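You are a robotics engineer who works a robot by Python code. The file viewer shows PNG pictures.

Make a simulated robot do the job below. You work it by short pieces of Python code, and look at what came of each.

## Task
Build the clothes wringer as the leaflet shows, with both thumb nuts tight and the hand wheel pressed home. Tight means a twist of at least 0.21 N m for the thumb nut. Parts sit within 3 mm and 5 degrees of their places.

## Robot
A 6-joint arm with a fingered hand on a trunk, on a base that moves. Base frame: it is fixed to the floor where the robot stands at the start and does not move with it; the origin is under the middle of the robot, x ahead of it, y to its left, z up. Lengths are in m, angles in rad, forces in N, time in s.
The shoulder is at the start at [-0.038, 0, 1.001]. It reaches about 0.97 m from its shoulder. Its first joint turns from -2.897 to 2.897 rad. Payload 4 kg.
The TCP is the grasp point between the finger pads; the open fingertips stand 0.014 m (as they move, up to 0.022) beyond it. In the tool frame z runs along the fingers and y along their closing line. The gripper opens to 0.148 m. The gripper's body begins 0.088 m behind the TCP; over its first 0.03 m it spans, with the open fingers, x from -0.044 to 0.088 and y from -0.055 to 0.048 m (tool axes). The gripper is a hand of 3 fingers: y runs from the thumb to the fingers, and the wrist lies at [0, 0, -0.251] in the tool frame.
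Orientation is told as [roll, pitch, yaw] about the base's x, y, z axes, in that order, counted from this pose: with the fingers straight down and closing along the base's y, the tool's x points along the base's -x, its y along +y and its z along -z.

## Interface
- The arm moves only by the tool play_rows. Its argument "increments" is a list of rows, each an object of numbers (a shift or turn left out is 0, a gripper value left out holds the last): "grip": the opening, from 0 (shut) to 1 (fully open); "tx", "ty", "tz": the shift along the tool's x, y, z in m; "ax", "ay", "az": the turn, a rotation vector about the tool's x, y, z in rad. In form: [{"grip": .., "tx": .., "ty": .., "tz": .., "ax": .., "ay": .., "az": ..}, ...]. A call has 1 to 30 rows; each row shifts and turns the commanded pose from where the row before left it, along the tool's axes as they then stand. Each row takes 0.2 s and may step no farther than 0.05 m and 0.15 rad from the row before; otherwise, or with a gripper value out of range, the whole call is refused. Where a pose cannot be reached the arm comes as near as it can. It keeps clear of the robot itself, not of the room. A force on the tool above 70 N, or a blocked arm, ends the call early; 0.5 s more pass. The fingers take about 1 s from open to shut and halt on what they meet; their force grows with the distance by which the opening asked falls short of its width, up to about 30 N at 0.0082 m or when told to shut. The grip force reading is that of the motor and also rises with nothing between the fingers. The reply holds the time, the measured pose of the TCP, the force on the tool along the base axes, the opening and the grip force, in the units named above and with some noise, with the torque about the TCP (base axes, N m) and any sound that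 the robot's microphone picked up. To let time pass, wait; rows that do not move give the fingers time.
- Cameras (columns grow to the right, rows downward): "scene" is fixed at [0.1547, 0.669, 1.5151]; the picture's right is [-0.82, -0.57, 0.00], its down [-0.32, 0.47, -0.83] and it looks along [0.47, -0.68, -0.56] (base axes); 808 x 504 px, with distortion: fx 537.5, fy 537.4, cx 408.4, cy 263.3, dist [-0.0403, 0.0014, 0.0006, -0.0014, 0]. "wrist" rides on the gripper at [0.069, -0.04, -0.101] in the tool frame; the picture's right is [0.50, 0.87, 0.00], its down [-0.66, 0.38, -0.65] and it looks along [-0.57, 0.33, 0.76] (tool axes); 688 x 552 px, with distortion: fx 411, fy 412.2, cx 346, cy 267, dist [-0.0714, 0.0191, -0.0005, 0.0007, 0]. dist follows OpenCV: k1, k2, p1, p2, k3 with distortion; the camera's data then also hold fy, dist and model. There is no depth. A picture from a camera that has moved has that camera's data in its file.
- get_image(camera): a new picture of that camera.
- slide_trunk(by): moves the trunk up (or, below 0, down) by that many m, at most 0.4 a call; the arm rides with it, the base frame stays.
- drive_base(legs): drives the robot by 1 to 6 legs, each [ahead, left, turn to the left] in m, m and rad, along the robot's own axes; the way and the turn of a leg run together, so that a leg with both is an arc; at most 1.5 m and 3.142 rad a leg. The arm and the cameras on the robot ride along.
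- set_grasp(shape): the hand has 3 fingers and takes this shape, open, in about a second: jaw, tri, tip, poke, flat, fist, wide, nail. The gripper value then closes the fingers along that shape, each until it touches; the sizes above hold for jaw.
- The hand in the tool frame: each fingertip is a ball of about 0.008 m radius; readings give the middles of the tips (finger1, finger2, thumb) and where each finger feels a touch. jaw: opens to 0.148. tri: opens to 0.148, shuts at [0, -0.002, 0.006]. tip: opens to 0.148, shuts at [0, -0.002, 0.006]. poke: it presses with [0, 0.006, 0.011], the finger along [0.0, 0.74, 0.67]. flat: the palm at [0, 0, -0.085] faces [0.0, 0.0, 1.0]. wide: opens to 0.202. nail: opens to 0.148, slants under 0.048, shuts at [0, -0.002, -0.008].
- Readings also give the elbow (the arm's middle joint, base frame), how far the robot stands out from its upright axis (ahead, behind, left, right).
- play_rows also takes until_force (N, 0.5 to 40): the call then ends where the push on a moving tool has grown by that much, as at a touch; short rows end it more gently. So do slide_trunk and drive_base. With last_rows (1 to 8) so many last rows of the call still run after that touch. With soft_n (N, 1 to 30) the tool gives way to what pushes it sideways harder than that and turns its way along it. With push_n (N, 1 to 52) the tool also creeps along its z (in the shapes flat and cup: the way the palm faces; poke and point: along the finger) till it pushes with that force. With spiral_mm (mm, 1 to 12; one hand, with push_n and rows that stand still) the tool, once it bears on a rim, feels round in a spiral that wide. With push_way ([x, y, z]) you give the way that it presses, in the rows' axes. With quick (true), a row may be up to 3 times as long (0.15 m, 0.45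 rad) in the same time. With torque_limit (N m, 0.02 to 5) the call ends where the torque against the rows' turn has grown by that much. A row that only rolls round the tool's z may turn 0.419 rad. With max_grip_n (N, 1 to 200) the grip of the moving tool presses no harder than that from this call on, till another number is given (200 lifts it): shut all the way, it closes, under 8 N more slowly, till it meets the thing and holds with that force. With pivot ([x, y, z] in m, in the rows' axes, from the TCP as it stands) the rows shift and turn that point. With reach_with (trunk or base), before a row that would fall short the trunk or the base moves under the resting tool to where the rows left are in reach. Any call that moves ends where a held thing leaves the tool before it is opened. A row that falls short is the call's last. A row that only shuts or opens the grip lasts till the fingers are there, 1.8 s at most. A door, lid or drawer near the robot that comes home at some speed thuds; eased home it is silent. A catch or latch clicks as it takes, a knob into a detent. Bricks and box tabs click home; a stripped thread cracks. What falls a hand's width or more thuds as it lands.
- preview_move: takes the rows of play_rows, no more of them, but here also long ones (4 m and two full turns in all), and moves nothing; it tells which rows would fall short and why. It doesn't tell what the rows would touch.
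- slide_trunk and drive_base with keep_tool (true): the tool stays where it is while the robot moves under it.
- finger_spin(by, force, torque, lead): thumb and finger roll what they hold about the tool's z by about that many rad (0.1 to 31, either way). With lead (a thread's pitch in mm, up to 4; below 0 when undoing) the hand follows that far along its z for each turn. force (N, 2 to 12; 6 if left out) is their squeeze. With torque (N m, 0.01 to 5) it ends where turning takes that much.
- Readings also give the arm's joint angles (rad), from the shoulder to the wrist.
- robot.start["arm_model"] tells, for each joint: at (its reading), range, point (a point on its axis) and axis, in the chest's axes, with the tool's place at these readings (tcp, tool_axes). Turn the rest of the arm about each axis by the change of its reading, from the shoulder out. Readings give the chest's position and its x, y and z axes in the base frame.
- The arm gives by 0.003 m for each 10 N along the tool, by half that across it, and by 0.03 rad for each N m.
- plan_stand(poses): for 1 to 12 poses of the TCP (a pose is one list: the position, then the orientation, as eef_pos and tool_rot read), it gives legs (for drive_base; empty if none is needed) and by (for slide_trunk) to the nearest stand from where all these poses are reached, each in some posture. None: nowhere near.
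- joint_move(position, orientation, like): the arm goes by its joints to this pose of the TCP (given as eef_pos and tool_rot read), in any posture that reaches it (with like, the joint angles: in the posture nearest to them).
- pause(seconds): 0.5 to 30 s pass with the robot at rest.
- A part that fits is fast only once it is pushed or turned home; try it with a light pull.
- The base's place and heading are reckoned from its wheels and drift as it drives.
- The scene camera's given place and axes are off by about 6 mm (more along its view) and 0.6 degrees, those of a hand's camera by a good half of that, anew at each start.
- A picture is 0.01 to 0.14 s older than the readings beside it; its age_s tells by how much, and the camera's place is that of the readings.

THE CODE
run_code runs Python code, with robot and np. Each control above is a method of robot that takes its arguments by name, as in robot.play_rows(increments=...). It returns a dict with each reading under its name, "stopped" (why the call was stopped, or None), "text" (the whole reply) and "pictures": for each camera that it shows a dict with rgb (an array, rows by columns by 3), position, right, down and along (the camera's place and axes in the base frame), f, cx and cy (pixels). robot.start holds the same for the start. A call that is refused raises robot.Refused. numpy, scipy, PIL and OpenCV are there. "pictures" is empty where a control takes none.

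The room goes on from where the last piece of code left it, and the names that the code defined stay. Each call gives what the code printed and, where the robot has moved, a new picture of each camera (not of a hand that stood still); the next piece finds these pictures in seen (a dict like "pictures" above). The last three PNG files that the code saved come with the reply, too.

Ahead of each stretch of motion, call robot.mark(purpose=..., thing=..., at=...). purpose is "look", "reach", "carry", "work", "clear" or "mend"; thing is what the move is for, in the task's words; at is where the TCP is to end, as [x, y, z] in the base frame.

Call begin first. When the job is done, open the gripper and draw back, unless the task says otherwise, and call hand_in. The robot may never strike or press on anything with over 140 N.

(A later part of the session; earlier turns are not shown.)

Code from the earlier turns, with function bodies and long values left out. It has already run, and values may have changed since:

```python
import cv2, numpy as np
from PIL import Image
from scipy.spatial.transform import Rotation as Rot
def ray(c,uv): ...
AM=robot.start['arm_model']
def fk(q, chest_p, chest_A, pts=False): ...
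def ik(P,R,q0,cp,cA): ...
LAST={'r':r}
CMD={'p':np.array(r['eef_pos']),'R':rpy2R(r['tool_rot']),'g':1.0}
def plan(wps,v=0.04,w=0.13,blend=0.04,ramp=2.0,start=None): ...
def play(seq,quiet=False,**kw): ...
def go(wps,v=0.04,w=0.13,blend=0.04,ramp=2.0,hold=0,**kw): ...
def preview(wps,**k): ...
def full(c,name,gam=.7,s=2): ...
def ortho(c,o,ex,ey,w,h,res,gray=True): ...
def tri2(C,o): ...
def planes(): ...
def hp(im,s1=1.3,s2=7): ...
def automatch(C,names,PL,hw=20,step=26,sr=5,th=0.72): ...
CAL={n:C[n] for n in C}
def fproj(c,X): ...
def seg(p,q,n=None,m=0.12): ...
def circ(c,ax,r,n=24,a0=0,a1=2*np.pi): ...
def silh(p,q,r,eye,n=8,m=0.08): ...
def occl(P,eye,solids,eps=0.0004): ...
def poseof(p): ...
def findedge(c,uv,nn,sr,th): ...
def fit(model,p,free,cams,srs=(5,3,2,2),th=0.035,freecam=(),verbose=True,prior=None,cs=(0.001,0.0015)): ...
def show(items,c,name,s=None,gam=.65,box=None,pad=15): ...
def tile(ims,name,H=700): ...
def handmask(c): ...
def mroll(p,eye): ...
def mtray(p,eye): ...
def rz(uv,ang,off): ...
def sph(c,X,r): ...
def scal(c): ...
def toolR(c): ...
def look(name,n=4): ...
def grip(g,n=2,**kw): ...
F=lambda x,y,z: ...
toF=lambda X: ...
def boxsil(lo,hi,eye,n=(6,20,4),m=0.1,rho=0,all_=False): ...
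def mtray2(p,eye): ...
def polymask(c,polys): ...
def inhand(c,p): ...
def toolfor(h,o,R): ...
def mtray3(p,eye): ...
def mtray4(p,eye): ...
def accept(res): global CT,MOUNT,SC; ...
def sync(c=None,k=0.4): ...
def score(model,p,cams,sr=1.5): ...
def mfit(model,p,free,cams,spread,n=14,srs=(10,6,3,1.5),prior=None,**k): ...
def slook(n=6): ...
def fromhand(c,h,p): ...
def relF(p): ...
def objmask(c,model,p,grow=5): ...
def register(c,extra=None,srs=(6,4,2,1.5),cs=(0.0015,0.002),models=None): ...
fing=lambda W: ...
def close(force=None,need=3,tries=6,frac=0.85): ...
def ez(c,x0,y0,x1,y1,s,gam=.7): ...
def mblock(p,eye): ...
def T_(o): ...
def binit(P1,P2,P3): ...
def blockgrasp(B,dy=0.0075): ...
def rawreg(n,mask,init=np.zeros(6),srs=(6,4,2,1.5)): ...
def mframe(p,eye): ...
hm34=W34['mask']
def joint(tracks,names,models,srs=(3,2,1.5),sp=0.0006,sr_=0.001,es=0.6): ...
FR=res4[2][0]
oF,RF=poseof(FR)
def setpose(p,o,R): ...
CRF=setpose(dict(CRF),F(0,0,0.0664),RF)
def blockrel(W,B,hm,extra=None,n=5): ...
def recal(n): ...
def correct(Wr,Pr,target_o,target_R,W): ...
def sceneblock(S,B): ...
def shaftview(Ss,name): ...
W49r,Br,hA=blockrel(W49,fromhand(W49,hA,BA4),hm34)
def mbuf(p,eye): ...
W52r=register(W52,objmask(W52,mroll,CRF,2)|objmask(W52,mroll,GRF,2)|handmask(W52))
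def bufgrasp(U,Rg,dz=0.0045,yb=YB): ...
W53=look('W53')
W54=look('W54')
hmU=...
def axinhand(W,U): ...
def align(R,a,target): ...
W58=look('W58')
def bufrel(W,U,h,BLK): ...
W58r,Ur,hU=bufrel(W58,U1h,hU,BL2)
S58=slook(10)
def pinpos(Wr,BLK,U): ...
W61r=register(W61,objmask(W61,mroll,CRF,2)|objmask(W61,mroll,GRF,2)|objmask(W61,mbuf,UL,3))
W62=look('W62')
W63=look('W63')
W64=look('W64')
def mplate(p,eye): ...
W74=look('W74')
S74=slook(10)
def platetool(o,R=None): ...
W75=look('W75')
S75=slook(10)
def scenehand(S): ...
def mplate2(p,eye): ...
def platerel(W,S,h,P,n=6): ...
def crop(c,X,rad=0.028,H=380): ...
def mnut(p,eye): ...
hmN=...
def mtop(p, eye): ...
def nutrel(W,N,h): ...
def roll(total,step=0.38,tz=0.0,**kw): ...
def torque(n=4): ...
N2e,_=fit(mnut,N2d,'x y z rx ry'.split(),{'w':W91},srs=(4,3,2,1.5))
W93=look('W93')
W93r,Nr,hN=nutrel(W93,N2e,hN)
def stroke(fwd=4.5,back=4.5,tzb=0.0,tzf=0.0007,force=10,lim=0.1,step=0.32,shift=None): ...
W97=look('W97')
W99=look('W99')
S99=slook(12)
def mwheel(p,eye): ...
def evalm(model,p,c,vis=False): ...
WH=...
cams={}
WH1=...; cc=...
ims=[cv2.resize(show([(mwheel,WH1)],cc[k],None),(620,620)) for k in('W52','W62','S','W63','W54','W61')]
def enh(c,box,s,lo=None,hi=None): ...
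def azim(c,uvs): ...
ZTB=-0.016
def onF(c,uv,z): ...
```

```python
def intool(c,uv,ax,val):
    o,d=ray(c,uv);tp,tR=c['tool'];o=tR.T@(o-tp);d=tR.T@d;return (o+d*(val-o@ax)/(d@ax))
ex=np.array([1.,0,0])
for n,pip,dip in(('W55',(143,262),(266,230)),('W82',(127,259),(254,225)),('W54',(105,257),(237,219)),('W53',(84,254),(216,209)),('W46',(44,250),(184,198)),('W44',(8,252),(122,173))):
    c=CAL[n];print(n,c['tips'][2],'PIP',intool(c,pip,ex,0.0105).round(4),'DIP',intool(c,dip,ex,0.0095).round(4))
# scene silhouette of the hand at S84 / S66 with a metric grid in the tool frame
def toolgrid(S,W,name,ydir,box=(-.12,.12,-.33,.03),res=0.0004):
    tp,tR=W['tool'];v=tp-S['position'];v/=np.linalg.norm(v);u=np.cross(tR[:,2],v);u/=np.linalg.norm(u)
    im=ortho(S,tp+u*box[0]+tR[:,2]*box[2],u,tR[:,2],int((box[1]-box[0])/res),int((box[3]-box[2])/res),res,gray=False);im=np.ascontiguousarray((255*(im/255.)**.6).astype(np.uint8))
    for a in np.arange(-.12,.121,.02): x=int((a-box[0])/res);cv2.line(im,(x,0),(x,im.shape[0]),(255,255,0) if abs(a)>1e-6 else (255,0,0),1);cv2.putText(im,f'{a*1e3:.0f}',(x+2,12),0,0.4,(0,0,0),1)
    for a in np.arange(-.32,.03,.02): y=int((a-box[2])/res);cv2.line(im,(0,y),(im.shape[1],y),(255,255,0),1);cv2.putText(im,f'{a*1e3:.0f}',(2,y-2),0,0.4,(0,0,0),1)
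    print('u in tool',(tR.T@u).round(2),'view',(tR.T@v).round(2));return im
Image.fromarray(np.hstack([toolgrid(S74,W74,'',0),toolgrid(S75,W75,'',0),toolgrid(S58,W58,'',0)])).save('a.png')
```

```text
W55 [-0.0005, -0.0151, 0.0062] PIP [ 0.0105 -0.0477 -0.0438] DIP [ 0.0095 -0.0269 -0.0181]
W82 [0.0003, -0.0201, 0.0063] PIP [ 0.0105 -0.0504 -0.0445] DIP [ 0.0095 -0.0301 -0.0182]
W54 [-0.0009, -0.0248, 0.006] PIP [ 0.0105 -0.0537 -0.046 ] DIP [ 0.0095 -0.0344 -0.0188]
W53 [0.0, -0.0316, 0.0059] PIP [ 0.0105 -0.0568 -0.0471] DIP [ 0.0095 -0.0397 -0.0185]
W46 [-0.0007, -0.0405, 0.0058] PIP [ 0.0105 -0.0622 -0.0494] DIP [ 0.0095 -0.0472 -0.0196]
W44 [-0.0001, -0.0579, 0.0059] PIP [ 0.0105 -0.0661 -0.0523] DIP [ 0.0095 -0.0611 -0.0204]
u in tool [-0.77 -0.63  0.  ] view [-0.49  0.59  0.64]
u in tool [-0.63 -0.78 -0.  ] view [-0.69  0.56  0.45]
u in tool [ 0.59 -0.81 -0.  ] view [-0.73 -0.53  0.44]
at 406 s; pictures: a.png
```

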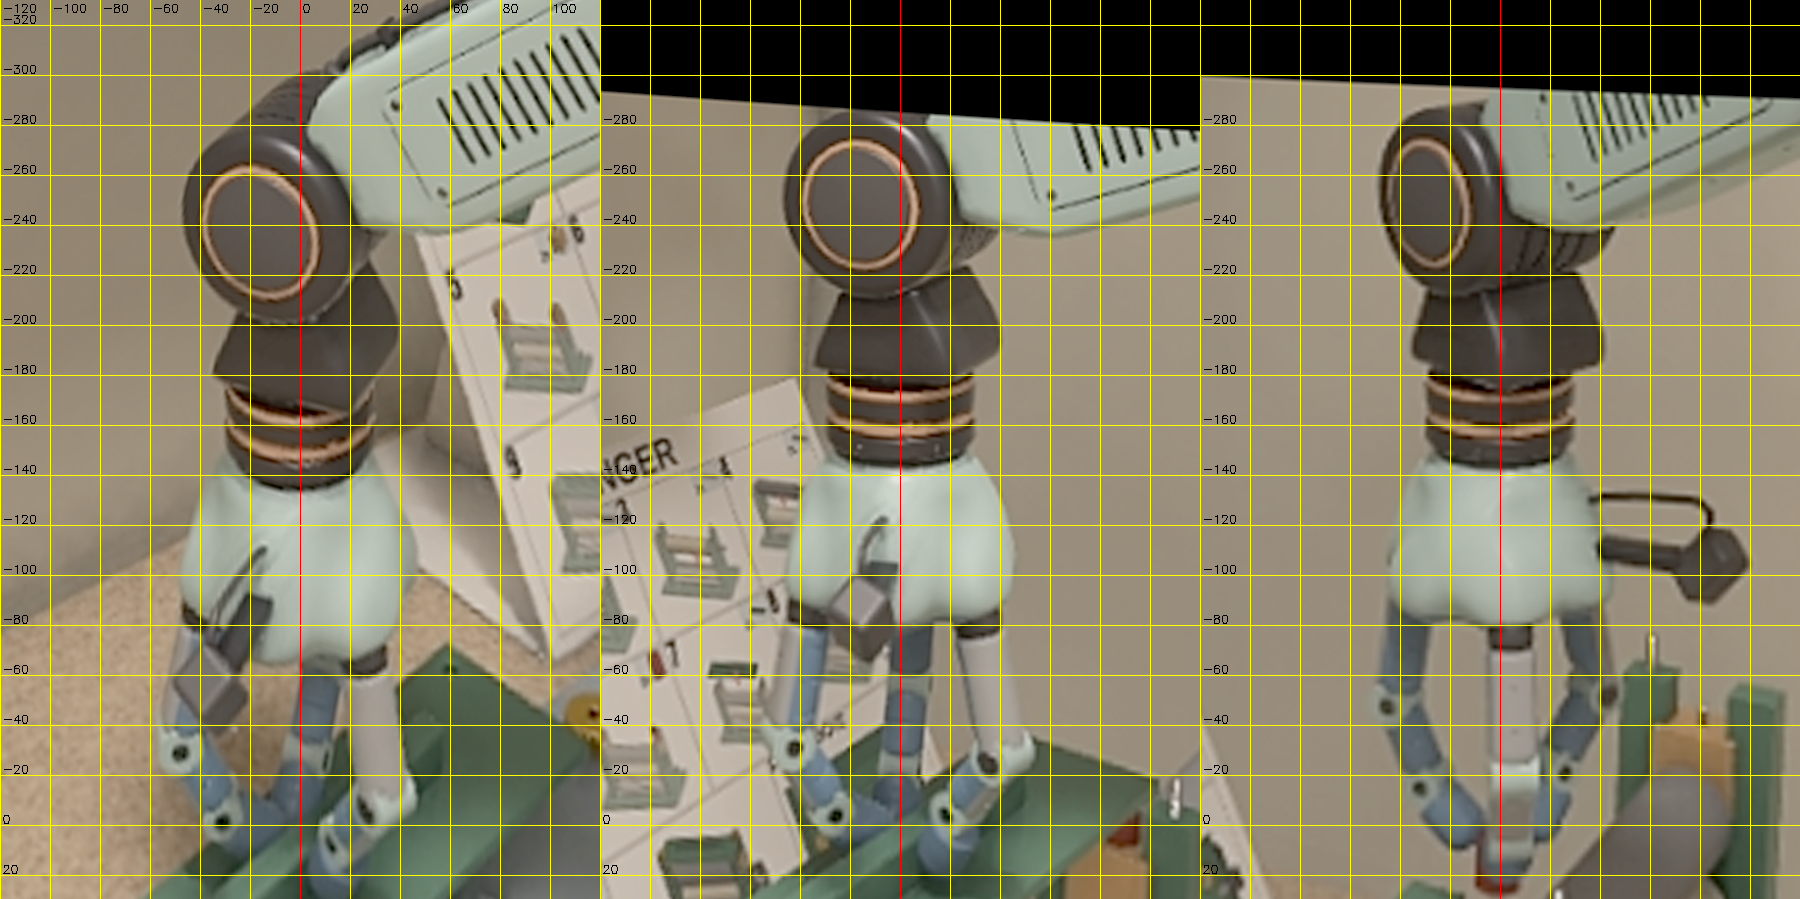

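```python
import inspect
print(AM)
print(LAST['r']['text'])
S=slook(6)
full(S,'S100.png')
```

```text
{'at': [0.48799, -0.15289, 0.0, 1.35507, 0.0939, 1.76366, -2.03278], 'range': [[-2.86234, 2.86234], [-1.46608, 2.05949], [0.0, 0.0], [0.03491, 2.56563], [-2.86234, 2.86234], [-2.00713, 2.00713], [-3.00197, 3.00197]], 'point': [[0.03, 0.0, -0.1675], [0.03, 0.0, 0.0], [0.0149, 0.008, 0.111], [0.0128, 0.0091, 0.3758], [0.0918, -0.0328, 0.4511], [0.2855, -0.1356, 0.5358], [0.2992, -0.1356, 0.4672]], 'axis': [[0.0, 0.0, -1.0], [0.4689, 0.8833, 0.0], [0.0, 0.0, 0.0], [0.4689, 0.8833, 0.0], [0.8239, -0.4374, 0.3604], [0.437, 0.8952, 0.0874], [0.1963, -0.0001, -0.9805]], 'slides': [False, False, False, False, False, False, False], 'tcp': [0.3347, -0.1356, 0.29], 'tool_axes': [[-0.9805, 0.0, -0.1963], [0.0, 1.0, -0.0001], [0.1963, -0.0001, -0.9805]]}
time: 406.1
eef_pos: [0.7251, -0.3662, 1.0744]
tool_rot: [0.011, -0.012, -0.76]
contact_force: [-2.2, 2.5, -0.2]
mean force: [-2.22, 2.42, -0.16]
moment: [0.0, 0.0, 0.27]
opening: 0.0207
grasp_force: 20.0
shape: tip
fingertips: [[0.0139, 0.0091, 0.006], [-0.0168, 0.0107, 0.0056], [0.0, -0.0173, 0.0047]]
touch: [[0.0098, 0.0084, 0.006], [-0.0126, 0.0066, 0.006], [-0.0009, -0.0123, 0.0045]]
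joint angles: [0.702, 0.524, 0.0, 1.178, 0.113, 1.309, -1.534]
elbow: [0.4577, -0.1435, 1.3742]
trunk travel left (down, up): [-0.25, 0.067]
robot x, y, heading: [0.2787, -0.0027, -0.001]
stands out: [0.509, 0.293, 0.352, 0.421]
chest position: [0.2159, -0.0, 1.1018]
chest axes: [[0.9881, 0.0008, -0.1541], [-0.0009, 1.0, -0.0003], [0.1541, 0.0004, 0.9881]]
at 406 s; pictures: S100.png
```

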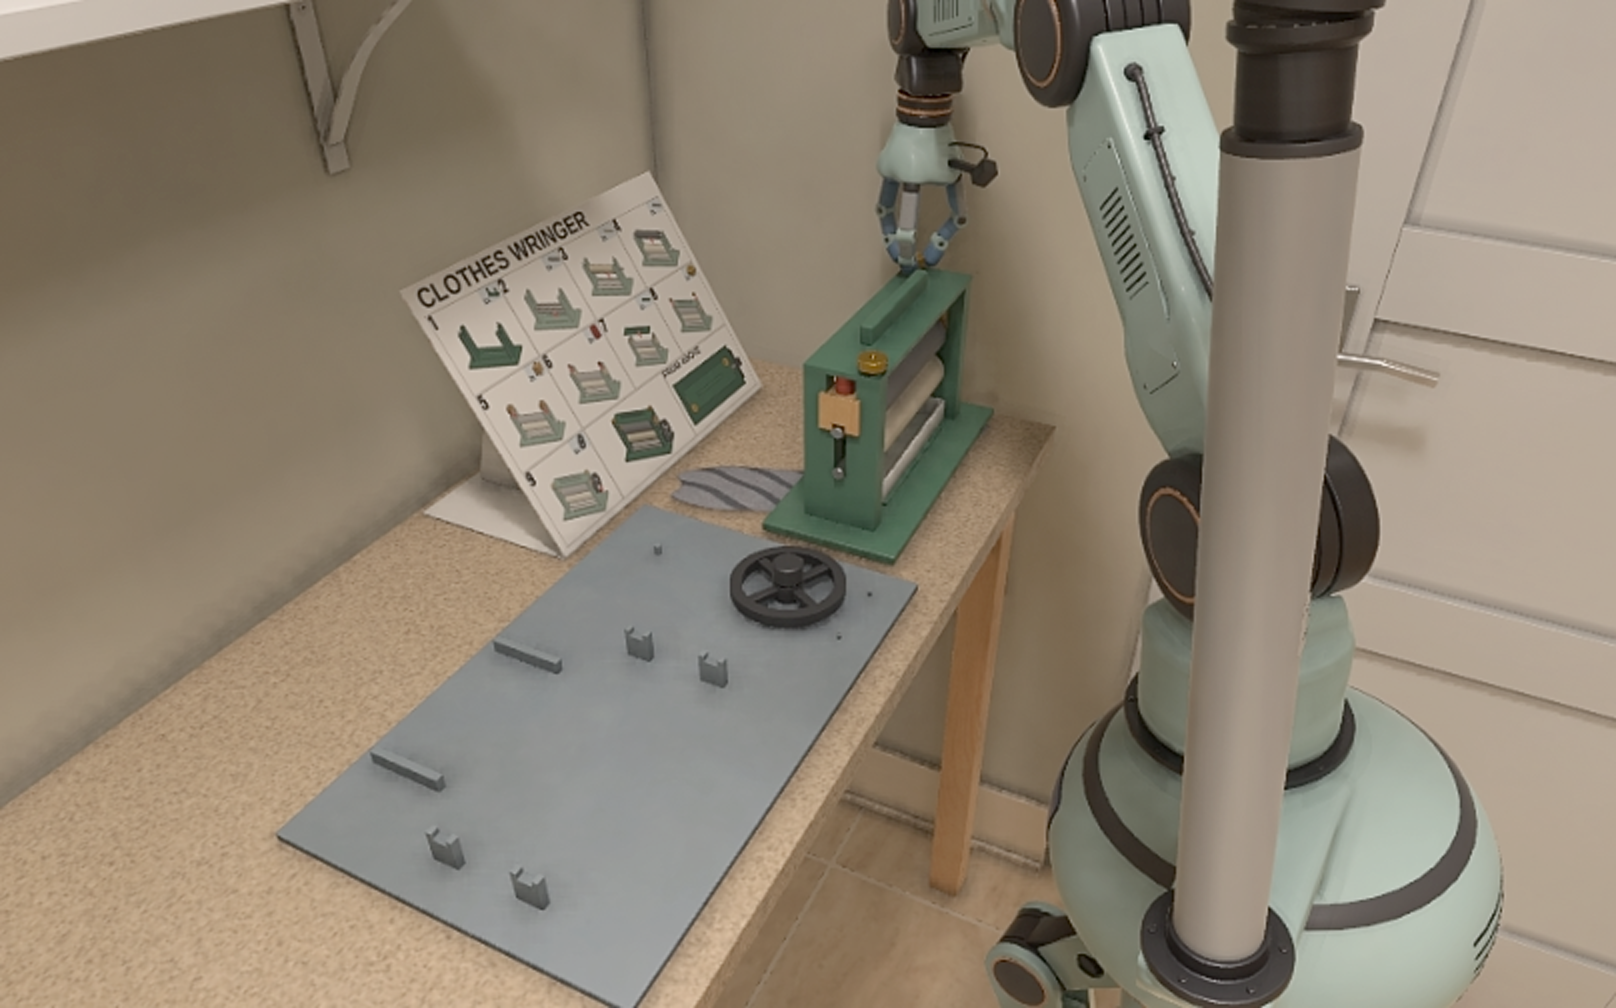

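```python
CP=np.array([0.2159,0,1.1018]);CA=[[0.9881,0.0008,-0.1541],[-0.0009,1,-0.0003],[0.1541,0.0004,0.9881]]
def handsph(r):
    rs=[.008,.015,.024,.041,.058,.082];dr=[.021,.027,.034,.047,.061,.077];dz=[-.017,-.018,-.019,-.020,-.020,-.020];pr=[.043,.048,.054,.062,.066,.070];pz=[-.043,-.044,-.046,-.049,-.052,-.053]
    D=(np.interp(r,rs,dr),np.interp(r,rs,dz));P=(np.interp(r,rs,pr),np.interp(r,rs,pz));B=(.036,-.088);T=(r,.006);out=[]
    for nm,u in(('f1',(.866,.5)),('f2',(-.866,.5)),('th',(0,-1))):
        for (a,b,ra,rb,tag) in((T,D,.008,.0095,'d'),(D,P,.0095,.0105,'m'),(P,B,.0105,.011,'p')):
            for t in np.linspace(0,1,6):
                rr=a[0]+(b[0]-a[0])*t;out.append((nm+('tip' if tag=='d' and t<.3 else tag),np.array([u[0]*rr,u[1]*rr,a[1]+(b[1]-a[1])*t]),ra+(rb-ra)*t))
        out.append((nm+'spur',np.array([u[0]*(P[0]+.006),u[1]*(P[0]+.006),P[1]]),.008))
    for a in np.linspace(0,2*np.pi,12,endpoint=False): out.append(('body',np.array([.033*np.cos(a),.033*np.sin(a),-.103]),.016))
    for z,ra in((-.13,.04),(-.16,.033),(-.19,.036),(-.215,.045),(-.251,.052)): out.append(('wrist' if z<-.2 else 'neck',np.array([0,0,z]),ra))
    out.append(('cam',np.array([.074,-.043,-.108]),.021))
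    return out
OBS={'wall':((-1,-1,-1),(1,-.25,1)),'casing':((-.4,-1,-1),(-.29,-.23,1)),'table':((-.15,-.196,-.05),(.5,1,-.016)),'mat':((-.13,.187,-.05),(.2,.75,-.008)),'base':((-.0745,-.169,-.016),(.0745,.169,0)),
 'upL':((-.04,.118,0),(.04,.138,.179)),'upR':((-.04,-.138,0),(.04,-.118,.179)),'blkL':((-.021,.113,.108),(.021,.144,.153)),'blkR':((-.021,-.144,.108),(.021,-.113,.153)),'plate':((-.04,-.14,.173),(.04,.14,.179)),'handle':((-.007,-.08,.179),(.007,.08,.201)),
 'nutL':((-.043,.113,.179),(-.013,.143,.195)),'nutR':((.013,-.143,.179),(.043,-.113,.195)),'rolls':((-.024,-.11,.042),(.024,.11,.139)),'tray':((-.045,-.115,0),(.045,.115,.03)),'cradles':((-.01,.385,-.01),(.1,.41,.027))}
def dbox(X,b): return np.linalg.norm(np.maximum(np.maximum(np.array(b[0])-X,X-np.array(b[1])),0))
def clear_(pF,RtF,r,n=5,wheel=None,skip=()):
    res={}
    for nm,c,ra in handsph(r):
        X=pF+RtF@c
        for on,b in OBS.items():
            d=dbox(X,b)-ra;k=(nm,on);res[k]=min(res.get(k,9),d)
        if wheel is not None and nm not in skip:
            w=wheel[1].T@(X-wheel[0]);rr=np.hypot(w[0],w[1]);Y=np.array([rr,w[2]])
            d=min(dbox(Y,((.0448,.006),(.056,.018))),dbox(Y,((0,0),(.015,.041))))-ra;k=(nm,'wheel');res[k]=min(res.get(k,9),d)
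    best={}
    for (nm,on),d in res.items():
        if on not in best or d<best[on][0]: best[on]=(d,nm)
    return ' '.join(f"{on}/{nm}:{d*1e3:.0f}" for on,(d,nm) in sorted(best.items(),key=lambda t:t[1][0])[:n])
def Rzy(z,y):
    z=np.array(z,float);z/=np.linalg.norm(z);y=np.array(y,float);y=y-z*(y@z);y/=np.linalg.norm(y);return np.c_[np.cross(y,z),y,z]
def leanpose(th=32,x=-.03):
    t=np.radians(th);n=np.array([0,np.cos(t),np.sin(t)]);u=np.array([0,-np.sin(t),np.cos(t)])
    foot=np.array([x,.138+.112*np.sin(t),-.008]);return foot+.056*u-.006*n,n,u
def pinch(c,n,u,phi,psi,lam=0,rad=.048,side=1):
    f=np.array([-1.,0,0]);ph,ps,la=np.radians([phi,psi,lam]);e=np.cos(ph)*u+np.sin(ph)*f;d=np.cos(ps)*u+np.sin(ps)*f
    d=np.cos(la)*d-np.sin(la)*n;R=Rzy(-d,-n*side);P=c+.012*n+rad*e
    return P-R@np.array([0,-.004,.006]),R
def allik(pF,RtF,dx=0,dz=0):
    P=F(*pF);R=RF@RtF;out=[]
    for q0 in([.5,.3,0,1.5,0,1.3,-1.5],[.5,.3,0,1.5,0,1.3,1.5],[.8,0,0,2,1.5,1.3,0],[.8,0,0,2,-1.5,1.3,0],[.8,0,0,2,1.5,-1.3,0],[.8,0,0,2,-1.5,-1.3,0],[.8,0,0,2,0,-1.3,2],[.8,0,0,2,0,-1.3,-2],[.8,0,0,2,2.5,1.3,2],[.8,0,0,2,-2.5,1.3,-2]):
        q,e=ik(P,R,q0,CP+[dx,0,dz],CA)
        if e<1e-3 and not any(np.abs(q-o).max()<.05 for o in out): out.append(q)
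    return [o.round(2).tolist() for o in out]
cL,nL,uL=leanpose()
WL=(cL,np.c_[np.cross(uL,nL),uL,nL])
for phi,psi in((45,40),(50,45),(55,50),(60,60)):
    p_,R_=pinch(cL,nL,uL,phi,psi);print('regrasp',phi,psi,p_.round(3),clear_(p_,R_,.026,wheel=WL),'| wrist',F(*(p_-.251*R_[:,2])).round(3))
    for dx in(0,-.1,-.15): print('    ',dx,allik(p_,R_,dx))
for phi in(45,55,65):
  for lam in(3.5,8):
    for yb in(-.176,-.152):
        p_,R_=pinch(np.array([0,yb,.0664]),np.array([0,-1.,0]),np.array([0,0,1.]),phi,phi,lam,rad=.05);print('place',phi,lam,yb,clear_(p_,R_,.0167))
  for dx in(0,-.1,-.15): print('    ',dx,allik(p_,R_,dx))
```

```text
regrasp 45 40 [-0.068  0.149  0.073] upL/f1tip:-1 wheel/f1tip:3 nutL/cam:18 rolls/f1d:22 plate/cam:28 | wrist [ 0.445 -0.237  1.114]
     0 [[0.88, 0.27, 0.0, 2.47, 1.35, 1.02, -0.46], [0.88, 0.27, 0.0, 2.47, -1.79, -1.02, 2.68]]
     -0.1 [[0.68, 0.35, 0.0, 2.24, 1.43, 0.95, -0.27], [0.68, 0.35, 0.0, 2.24, -1.71, -0.95, 2.87]]
     -0.15 [[0.61, 0.41, 0.0, 2.11, 1.43, 0.92, -0.17], [0.61, 0.41, 0.0, 2.11, -1.71, -0.92, 2.97]]
regrasp 50 45 [-0.071  0.151  0.07 ] upL/f1tip:3 wheel/f1tip:3 rolls/f1tip:27 nutL/cam:32 blkL/f1d:35 | wrist [ 0.424 -0.231  1.098]
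     0 [[0.92, 0.3, 0.0, 2.53, 1.46, 1.06, -0.61], [0.92, 0.3, 0.0, 2.53, -1.68, -1.06, 2.53]]
     -0.1 [[0.7, 0.37, 0.0, 2.31, 1.57, 0.99, -0.43], [0.7, 0.37, 0.0, 2.31, -1.57, -0.99, 2.72]]
     -0.15 [[0.62, 0.42, 0.0, 2.18, 1.58, 0.95, -0.33], [0.62, 0.42, 0.0, 2.18, -1.56, -0.95, 2.81]]
regrasp 55 50 [-0.074  0.153  0.067] wheel/f2tip:3 upL/f1tip:7 rolls/f1tip:31 base/f2tip:35 tray/f1tip:39 | wrist [ 0.405 -0.223  1.081]
     0 []
     -0.1 [[0.71, 0.39, 0.0, 2.37, 1.7, 1.04, -0.58], [0.71, 0.39, 0.0, 2.37, -1.44, -1.04, 2.57]]
     -0.15 [[0.63, 0.43, 0.0, 2.24, 1.73, 0.99, -0.48], [0.63, 0.43, 0.0, 2.24, -1.41, -0.99, 2.66]]
regrasp 60 60 [-0.077  0.155  0.063] wheel/f1tip:3 upL/f1tip:12 base/f2tip:30 table/f2spur:36 rolls/f1tip:36 | wrist [ 0.374 -0.207  1.047]
     0 []
     -0.1 [[0.73, 0.47, 0.0, 2.46, 1.92, 1.2, -0.83], [0.73, 0.47, 0.0, 2.46, -1.22, -1.2, 2.31]]
     -0.15 [[0.63, 0.49, 0.0, 2.34, 1.97, 1.14, -0.74], [0.63, 0.49, 0.0, 2.34, -1.17, -1.14, 2.4]]
place 45 3.5 -0.176 plate/f2spur:6 wall/thspur:6 upR/f2spur:7 blkR/f2m:14 nutR/f2spur:43
place 45 3.5 -0.152 upR/f2m:-10 plate/f2spur:-5 blkR/f2tip:0 rolls/f2m:23 wall/thspur:30
place 45 8 -0.176 plate/f2spur:3 upR/f2spur:4 blkR/f2m:10 wall/thspur:10 nutR/f2spur:41
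place 45 8 -0.152 upR/f2m:-10 plate/f2p:-4 blkR/f2d:-1 rolls/f2m:20 wall/thspur:34
     0 [[1.06, 0.44, 0.0, 1.93, 1.44, 0.78, 2.43], [1.06, 0.44, 0.0, 1.93, -1.71, -0.78, -0.71]]
     -0.1 [[0.89, 0.54, 0.0, 1.7, 1.39, 0.68, 2.65], [0.89, 0.54, 0.0, 1.7, -1.76, -0.68, -0.49]]
     -0.15 [[0.82, 0.61, 0.0, 1.56, 1.31, 0.64, 2.79], [0.82, 0.61, 0.0, 1.56, -1.83, -0.64, -0.35]]
place 55 3.5 -0.176 wall/thspur:6 upR/f2spur:12 plate/f2spur:14 casing/wrist:21 blkR/f2d:25
place 55 3.5 -0.152 upR/f2d:-1 blkR/f2tip:6 plate/f2spur:9 rolls/f2m:30 wall/thspur:30
place 55 8 -0.176 upR/f2spur:8 wall/thspur:10 plate/f2spur:11 blkR/f2m:22 casing/wrist:39
place 55 8 -0.152 upR/f2d:-3 blkR/f2tip:5 plate/f2spur:9 rolls/f2m:26 wall/thspur:34
     0 [[1.11, 0.51, 0.0, 1.98, 1.65, 0.94, 2.19], [1.11, 0.51, 0.0, 1.98, -1.49, -0.94, -0.95]]
     -0.1 [[0.94, 0.59, 0.0, 1.78, 1.69, 0.82, 2.34], [0.94, 0.59, 0.0, 1.78, -1.45, -0.82, -0.8]]
     -0.15 [[0.86, 0.64, 0.0, 1.65, 1.68, 0.75, 2.44], [0.86, 0.64, 0.0, 1.65, -1.47, -0.75, -0.71]]
place 65 3.5 -0.176 wall/thspur:6 casing/wrist:11 upR/f2m:24 blkR/f2tip:29 plate/f2spur:31
place 65 3.5 -0.152 upR/f2d:3 blkR/f2tip:13 plate/f2spur:28 wall/thspur:30 casing/wrist:35
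place 65 8 -0.176 wall/thspur:10 upR/f2m:21 blkR/f2d:28 plate/f2spur:28 casing/wrist:31
place 65 8 -0.152 upR/f2d:2 blkR/f2tip:12 plate/f2spur:27 wall/thspur:34 rolls/f2d:34
     0 [[1.15, 0.61, 0.0, 2.0, 1.79, 1.13, 2.03], [1.15, 0.61, 0.0, 2.0, -1.35, -1.13, -1.11]]
     -0.1 [[0.97, 0.66, 0.0, 1.82, 1.89, 1.0, 2.14], [0.97, 0.66, 0.0, 1.82, -1.25, -1.0, -1.0]]
     -0.15 [[0.9, 0.71, 0.0, 1.71, 1.91, 0.93, 2.2], [0.9, 0.7, 0.0, 1.71, -1.23, -0.93, -0.94]]
at 406 s; pictures: none, as the robot has not moved
```

```python
BX=np.array([b[0] for b in OBS.values()]);BY=np.array([b[1] for b in OBS.values()])
_hs={}
def hs(r):
    k=round(r,4)
    if k not in _hs:
        H=handsph(k);_hs[k]=([h[0] for h in H],np.array([h[1] for h in H]),np.array([h[2] for h in H]))
    return _hs[k]
def minclear(pF,Rt,r,yb=None,tip=None,send=None):
    nm,C,ra=hs(r);X=pF+C@Rt.T
    d=np.linalg.norm(np.maximum(np.maximum(BX[None]-X[:,None],X[:,None]-BY[None]),0),axis=2).min(1)-ra
    rr=np.hypot(X[:,0],X[:,2]-.0664);use=np.array([not n.startswith(tip+'tip') for n in nm]) if tip else np.ones(len(nm),bool)
    def db(a,b,c,e): return np.hypot(np.maximum(np.maximum(a-rr,rr-b),0),np.maximum(np.maximum(c-X[:,1],X[:,1]-e),0))-ra
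    if yb is not None:
        d=np.minimum(d,db(0,.056,yb-.018,yb-.006));k=db(0,.015,yb-.041,yb);d=np.minimum(d,np.where(use&np.array([not n.startswith(tip+'d') for n in nm]),k,9))
    i=d.argmin();return d[i],nm[i]
UT={'f1':np.array([.866,.5,0]),'f2':np.array([-.866,.5,0]),'th':np.array([0,-1.,0])}
def tippose(tip,Rt,r,y): return np.array([0,y,.0664])-Rt@(UT[tip]*r+[0,0,.006])
from scipy.optimize import minimize
Rnow=RF.T@CMD['R']
def search(ys,ybs,Rref,N=5000,cap=.016,wr=.004):
    rng=np.random.default_rng(1);out=[]
    def cost(tip,r,Rt):
        c=min(minclear(tippose(tip,Rt,r,y),Rt,r,yb,tip)[0] for y,yb in zip(ys,ybs));return -min(c,cap)+wr*Rot.from_matrix(Rt@Rref.T).magnitude(),c
    for tip in UT:
        for r in(.045,.065,.082):
            c=[]
            for Rt in Rot.random(N//3,random_state=1).as_matrix():
                if Rt[2,2]>0.1 or Rt[1,2]>.3 or Rt[1,2]<-.75: continue
                c.append((cost(tip,r,Rt)[0],Rt))
            c.sort(key=lambda t:t[0])
            for _,R1 in c[:2]:
                s=minimize(lambda v:cost(tip,r,Rot.from_rotvec(v).as_matrix()@R1)[0],np.zeros(3),method='Nelder-Mead',options=dict(maxfev=150,initial_simplex=np.vstack([np.zeros(3),.12*np.eye(3)])))
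                Rt=Rot.from_rotvec(s.x).as_matrix()@R1;out.append((s.fun,tip,r,Rt,cost(tip,r,Rt)[1]))
    out.sort(key=lambda t:t[0]);return out
import time;t0=time.time()
o0=search([-.195,-.181],[None,None],Rnow)
for f_,tip,r,Rt,c in o0[:10]:
    print(tip,r,'clear',round(c*1e3),'rot',round(np.degrees(Rot.from_matrix(Rt@Rnow.T).magnitude())),'z',Rt[:,2].round(2),'y',Rt[:,1].round(2),'radial',(Rt@UT[tip]).round(2),clear_(tippose(tip,Rt,r,-.195),Rt,r,3),'|',clear_(tippose(tip,Rt,r,-.181),Rt,r,3))
Rpl=pinch(np.array([0,-.16,.0664]),np.array([0,-1.,0]),np.array([0,0,1.]),62,62,6)[1]
o1=search([-.219,-.201],[-.166,-.152],Rpl)
print()
for f_,tip,r,Rt,c in o1[:10]:
    print(tip,r,'clear',round(c*1e3),'rot',round(np.degrees(Rot.from_matrix(Rt@Rpl.T).magnitude())),'z',Rt[:,2].round(2),'y',Rt[:,1].round(2),'radial',(Rt@UT[tip]).round(2),minclear(tippose(tip,Rt,r,-.219),Rt,r,-.166,tip),minclear(tippose(tip,Rt,r,-.201),Rt,r,-.152,tip))
print(time.time()-t0)
```

```text
f2 0.082 clear 16 rot 13 z [ 0.21  0.05 -0.98] y [0.72 0.67 0.18] radial [ 0.94 -0.3   0.18] wall/wrist:16 upR/body:22 plate/body:23 | upR/body:16 plate/body:16 blkR/f2p:25
f2 0.082 clear 16 rot 13 z [ 0.2   0.05 -0.98] y [0.72 0.67 0.18] radial [ 0.94 -0.3   0.18] wall/wrist:16 upR/body:23 plate/body:23 | upR/body:16 plate/body:16 blkR/f2p:25
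f2 0.065 clear 16 rot 20 z [ 0.35  0.03 -0.94] y [0.69 0.67 0.28] radial [ 0.89 -0.31  0.32] wall/wrist:16 tray/f1tip:21 upR/body:22 | upR/body:16 plate/body:18 tray/f1tip:21
f2 0.065 clear 16 rot 21 z [ 0.36  0.04 -0.93] y [0.72 0.63 0.3 ] radial [ 0.88 -0.36  0.32] wall/wrist:16 tray/f1tip:18 upR/body:21 | upR/body:16 plate/body:18 tray/f1tip:18
th 0.082 clear 13 rot 38 z [-0.51  0.05 -0.86] y [ 0.83  0.28 -0.48] radial [-0.83 -0.28  0.48] wall/f2tip:13 upR/cam:13 plate/cam:16 | table/f2tip:13 upR/cam:16 plate/cam:16
th 0.065 clear 11 rot 44 z [-0.61  0.04 -0.79] y [ 0.77  0.27 -0.58] radial [-0.77 -0.27  0.58] upR/cam:11 tray/f1tip:11 wall/f2spur:11 | tray/f1tip:11 table/f2tip:12 base/f1tip:13
th 0.065 clear 11 rot 44 z [-0.61  0.02 -0.79] y [ 0.77  0.26 -0.58] radial [-0.77 -0.26  0.58] upR/cam:11 tray/f1tip:11 wall/f2spur:11 | tray/f1tip:11 base/f1tip:11 table/f2tip:13
f1 0.082 clear 13 rot 116 z [ 0.51  0.05 -0.86] y [ 0.23 -0.97  0.08] radial [ 0.83 -0.28  0.48] wall/f2tip:13 upR/cam:13 plate/cam:16 | table/f2tip:13 upR/cam:16 plate/cam:16
f2 0.045 clear 6 rot 24 z [ 0.37 -0.02 -0.93] y [0.62 0.75 0.23] radial [ 0.91 -0.2   0.37] wall/thspur:6 upR/f1tip:7 plate/body:15 | upR/f1tip:6 plate/body:9 tray/f1tip:14
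f2 0.045 clear 5 rot 34 z [ 0.45 -0.22 -0.86] y [0.57 0.82 0.09] radial [ 0.88 -0.06  0.47] wall/thspur:5 upR/body:11 plate/body:18 | upR/f1tip:5 blkR/f2p:12 plate/body:15

f2 0.065 clear 4 rot 60 z [ 0.52  0.   -0.85] y [0.68 0.6  0.42] radial [ 0.79 -0.39  0.48] (np.float64(0.004275687862413079), 'wrist') (np.float64(0.004275242230443451), 'f2m')
f2 0.082 clear 4 rot 57 z [ 0.7   0.04 -0.71] y [0.56 0.58 0.59] radial [ 0.65 -0.42  0.63] (np.float64(0.0038552366888240028), 'f1tip') (np.float64(0.003854908959849669), 'f2m')
f2 0.082 clear 4 rot 56 z [ 0.63  0.01 -0.77] y [0.61 0.61 0.5 ] radial [ 0.72 -0.38  0.59] (np.float64(0.0035446268234470626), 'thtip') (np.float64(0.0035453359756697223), 'f2m')
f2 0.045 clear 1 rot 56 z [ 0.37 -0.2  -0.91] y [0.73 0.67 0.15] radial [ 0.86 -0.28  0.42] (np.float64(0.0006239800882854377), 'f1tip') (np.float64(0.0006246901559468186), 'f1tip')
f2 0.045 clear -2 rot 43 z [ 0.6 -0.4 -0.7] y [0.68 0.71 0.18] radial [ 0.7  -0.15  0.69] (np.float64(-0.0018051210884023365), 'f1tip') (np.float64(-0.001803375499315387), 'f2p')
th 0.082 clear -5 rot 18 z [ 0.91  0.2  -0.37] y [-0.18  0.98  0.08] radial [ 0.18 -0.98 -0.08] (np.float64(-0.004610890222043905), 'f2m') (np.float64(-0.004571582028356329), 'f2tip')
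th 0.082 clear -1 rot 79 z [ 0.22 -0.23 -0.95] y [-0.77  0.56 -0.31] radial [ 0.77 -0.56  0.31] (np.float64(-0.0011801103906586667), 'cam') (np.float64(-0.0011805530096858016), 'body')
f2 0.065 clear -2 rot 80 z [ 0.35 -0.03 -0.94] y [0.9  0.3  0.33] radial [ 0.68 -0.68  0.28] (np.float64(-0.0016577312400168267), 'f1d') (np.float64(-0.00165760529325335), 'body')
th 0.065 clear -9 rot 22 z [ 0.94  0.15 -0.31] y [-0.21  0.96 -0.16] radial [ 0.21 -0.96  0.16] (np.float64(-0.0089), 'f2d') (np.float64(-0.0089), 'f2d')
th 0.045 clear -9 rot 18 z [ 0.88  0.09 -0.47] y [0.03 0.97 0.25] radial [-0.03 -0.97 -0.25] (np.float64(-0.005228586987845556), 'thspur') (np.float64(-0.0092), 'f1d')
4.848770380020142
at 406 s; pictures: none, as the robot has not moved
```

```python
def pathclear(seq,n=3,wheel=None,every=1,skip=()):
    for i,(p,R,g) in enumerate(seq):
        if i%every==0 or i==len(seq)-1: print(i,toF(p).round(3),round(g,2),clear_(toF(p),RF.T@R,.008+.074*g,n,wheel=wheel,skip=skip))
Rs0=o0[0][3];ps0=tippose('f2',Rs0,.082,-.196);print(ps0,Rs0.round(3))
p_=toF(CMD['p'])
wps=[(F(*(p_+[0,0,.002])),CMD['R'],.3),(F(*(p_+[-.003,0,.026])),CMD['R'],.33),(F(*(ps0-.165*Rs0[:,2]+[0,.004,0])),RF@Rs0,1.0),(F(*(ps0-.035*Rs0[:,2])),RF@Rs0,1.0)]
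seq=plan(wps,v=.03,blend=.025);pathclear(seq)
preview(wps,v=.03,blend=.025)
```

```text
[-0.0779 -0.1714  0.0573] [[-0.666  0.717  0.206]
 [ 0.739  0.672  0.046]
 [-0.105  0.183 -0.977]]
0 [ 0.026 -0.127  0.194] 0.05 nutR/f2tip:-8 upR/thtip:1 plate/thtip:1
1 [ 0.026 -0.127  0.195] 0.17 nutR/f2tip:-6 plate/thtip:1 upR/thtip:1
2 [ 0.025 -0.127  0.205] 0.31 nutR/f2tip:3 handle/f1tip:11 plate/f1tip:13
3 [ 0.009 -0.132  0.219] 0.4 handle/f1tip:11 nutR/f2tip:12 plate/f1tip:27
4 [-0.018 -0.141  0.219] 0.54 nutR/f2tip:18 handle/f1tip:18 plate/f1tip:26
5 [-0.046 -0.151  0.219] 0.67 nutR/f2tip:29 plate/f1tip:30 upR/f1tip:36
6 [-0.073 -0.161  0.219] 0.81 wall/wrist:29 nutR/f2tip:45 plate/f1tip:49
7 [-0.099 -0.17   0.217] 0.94 wall/wrist:17 nutR/f2tip:62 plate/f2tip:63
8 [-0.108 -0.175  0.201] 1.0 wall/wrist:12 plate/f2tip:59 upR/f2tip:61
9 [-0.102 -0.174  0.174] 1.0 wall/wrist:12 plate/f2tip:51 upR/f2tip:53
10 [-0.096 -0.174  0.145] 1.0 wall/wrist:13 blkR/f2tip:46 plate/f2m:49
11 [-0.09  -0.173  0.117] 1.0 wall/wrist:13 blkR/f2m:44 plate/f2p:45
12 [-0.087 -0.173  0.099] 1.0 wall/wrist:13 plate/body:38 upR/body:39
13 [-0.085 -0.173  0.091] 1.0 wall/wrist:13 plate/body:33 upR/body:34
every row is in reach
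fingertips at the last pose, as now bent (base frame): [[0.619, -0.414, 0.967], [0.644, -0.432, 0.971], [0.614, -0.443, 0.965]]
at 406 s; pictures: scene, wrist
```

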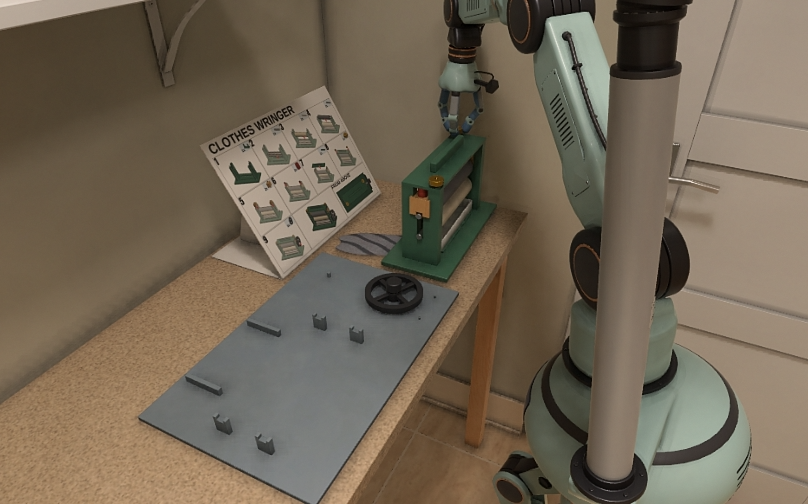

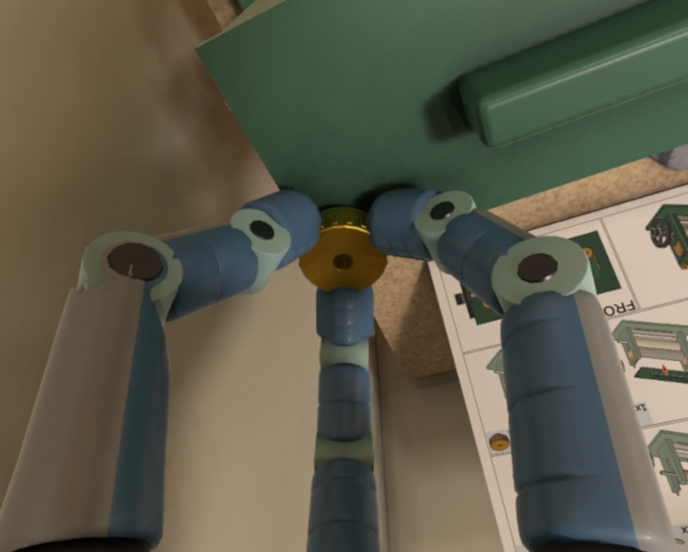

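```python
q=np.array(LAST['r']['joint_angles']) if 'joint_angles' in LAST['r'] else None
print([k for k in LAST['r'].keys()])
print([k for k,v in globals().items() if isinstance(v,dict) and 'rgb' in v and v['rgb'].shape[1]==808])
print([f for f in sorted(__import__('os').listdir('.')) if f.startswith('S')][:80])
a=ez(S,400,0,620,150,7,.6)
Pq,Rq,pts=fk([0.702,0.524,0,1.178,0.113,1.309,-1.534],CP,CA,True)
for X in pts[3:]+[Pq]:
    u,v=fproj(S,np.array([X]))[0];print(X.round(3),round(u),round(v),np.linalg.norm(X-S['position']).round(3));cv2.circle(a,(int((u-400)*7),int(v*7)),6,(255,0,255),-1)
Image.fromarray(a).save('t.png')
```

```text
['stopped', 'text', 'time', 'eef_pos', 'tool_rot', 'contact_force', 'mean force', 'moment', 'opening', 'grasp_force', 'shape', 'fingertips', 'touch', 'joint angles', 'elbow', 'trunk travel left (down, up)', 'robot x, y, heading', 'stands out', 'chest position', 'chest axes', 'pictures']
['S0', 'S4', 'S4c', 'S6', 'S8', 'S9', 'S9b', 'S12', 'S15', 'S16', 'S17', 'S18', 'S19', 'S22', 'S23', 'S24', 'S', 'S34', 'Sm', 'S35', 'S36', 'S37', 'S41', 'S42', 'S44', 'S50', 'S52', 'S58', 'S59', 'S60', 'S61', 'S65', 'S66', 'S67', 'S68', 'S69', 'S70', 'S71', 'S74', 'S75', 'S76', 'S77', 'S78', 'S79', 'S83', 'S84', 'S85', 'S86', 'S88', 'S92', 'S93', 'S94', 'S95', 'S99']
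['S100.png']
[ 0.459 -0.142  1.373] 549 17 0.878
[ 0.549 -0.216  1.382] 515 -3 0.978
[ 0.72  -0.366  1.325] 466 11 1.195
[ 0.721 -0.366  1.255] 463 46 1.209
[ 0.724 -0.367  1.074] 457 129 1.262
at 406 s; pictures: t.png
```

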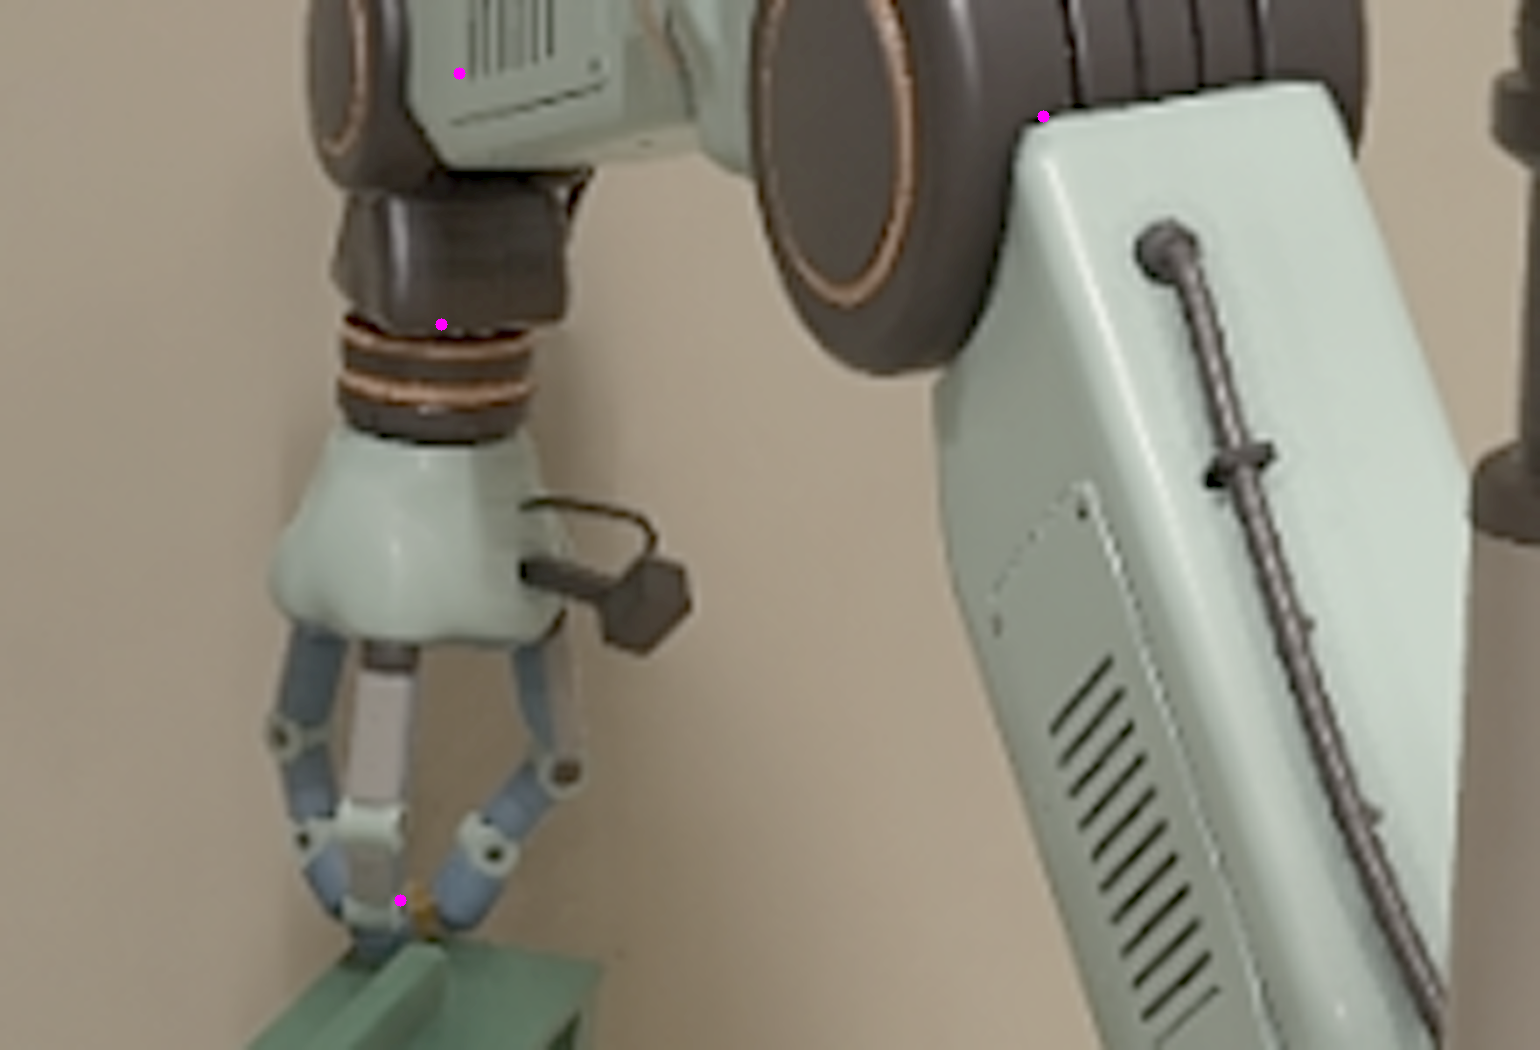

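```python
Rs0=align(o0[0][3],np.array([0,0,1.]),np.array([.215,.018,-.977])/np.linalg.norm([.215,.018,-.977]));ps0=tippose('f2',Rs0,.082,-.196)
p_=toF(CMD['p'])
robot.mark(purpose='clear',thing='second thumb nut',at=F(*(p_+[0,0,.024])).tolist())
seq=[(CMD['p'],CMD['R'],.28)]*2+plan([(F(*(p_+[-.002,0,.024])),CMD['R'],.3)],v=.014,start=(CMD['p'],CMD['R'],.28),ramp=1)
r=play(seq)
tgt=F(*(ps0-.032*Rs0[:,2]))
robot.mark(purpose='reach',thing='long shaft end of the cream roller',at=tgt.tolist())
wps=[(F(*(ps0-.165*Rs0[:,2]+[0,.004,0])),RF@Rs0,1.0),(tgt,RF@Rs0,1.0)]
r=go(wps,v=.03,blend=.04,hold=1)
W=look('W100');S100=slook(4)
```

```text
t 408.4 pos [0.7227, -0.366, 1.0981] rpy° [  0.57  -0.8  -43.95] F [0.0, 0.0, -0.8] M [0.03, 0.01, -0.04] open 0.0437 gf 0.1 stop None
    fingertips: [[0.0262, 0.0151, 0.0065], [-0.0258, 0.0155, 0.0069], [0.0001, -0.0303, 0.0059]] | joint angles: [0.709, 0.511, 0.0, 1.131, 0.113, 1.368, -1.525] | joints allow a turn about the tool's z of: [4.538, -1.396]
t 411.5 pos [0.6242, -0.4285, 0.9685] rpy° [  9.57  -7.73 -39.59] F [0.2, 0.7, 0.0] M [-0.01, 0.02, 0.01] open 0.1468 gf 0.0 stop None
    fingertips: [[0.0709, 0.0401, 0.0066], [-0.0708, 0.0409, 0.0064], [0.0, -0.0816, 0.0063]] | joint angles: [0.967, 0.513, 0.0, 1.592, 0.419, 0.902, -2.101] | joints allow a turn about the tool's z of: [5.061, -0.873]
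at 411 s; pictures: scene, wrist
```

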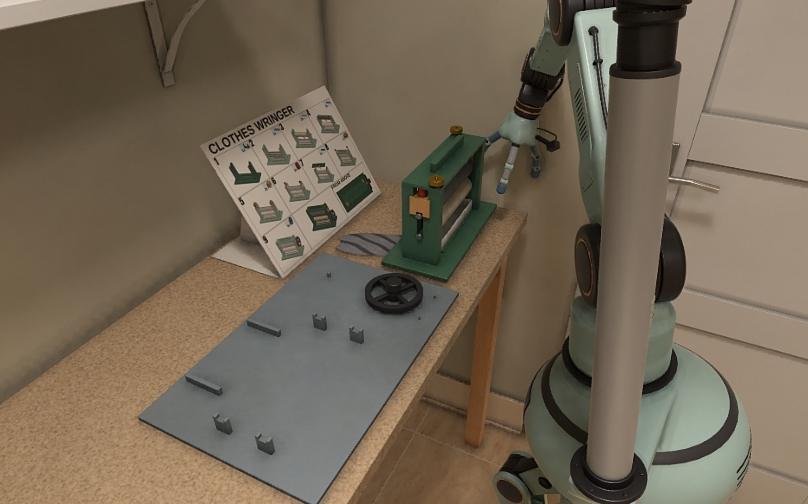

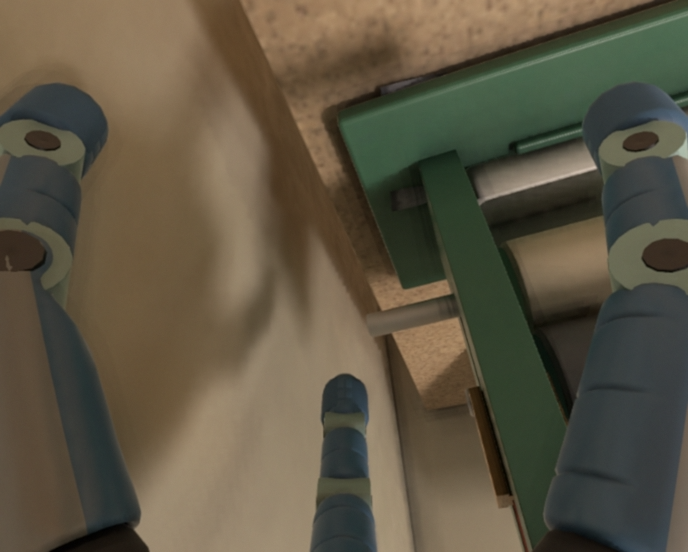

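```python
W100=W
hm=polymask(W,[[(0,80),(60,80),(110,110),(112,150),(85,220),(85,330),(150,520),(170,552),(0,552)],[(688,80),(620,78),(578,115),(585,170),(603,240),(600,300),(545,490),(530,552),(688,552)],[(320,370),(372,370),(385,552),(305,552)]]);hmO=hm
Wr=register(W,hm,models=mtop)
a=show([(mtop,FR),(mroll,CRF)],Wr,'a.png',box=(300,40,620,520),s=3)
Image.fromarray(ez(W,320,50,560,360,5,.6)).save('b.png')
print(toF(Wr['tool'][0]+Wr['tool'][1]@np.array(LAST['r']['fingertips'][1])))
```

```text
{'c': (102, 0.23)} [ 0.  -0.2 -1.2  2.   1.2 -0.2]
tool shift (frame mm) [-0.1 -0.  -1.4]
[-0.0075 -0.1965  0.0956]
at 411 s; pictures: a.png, b.png
```

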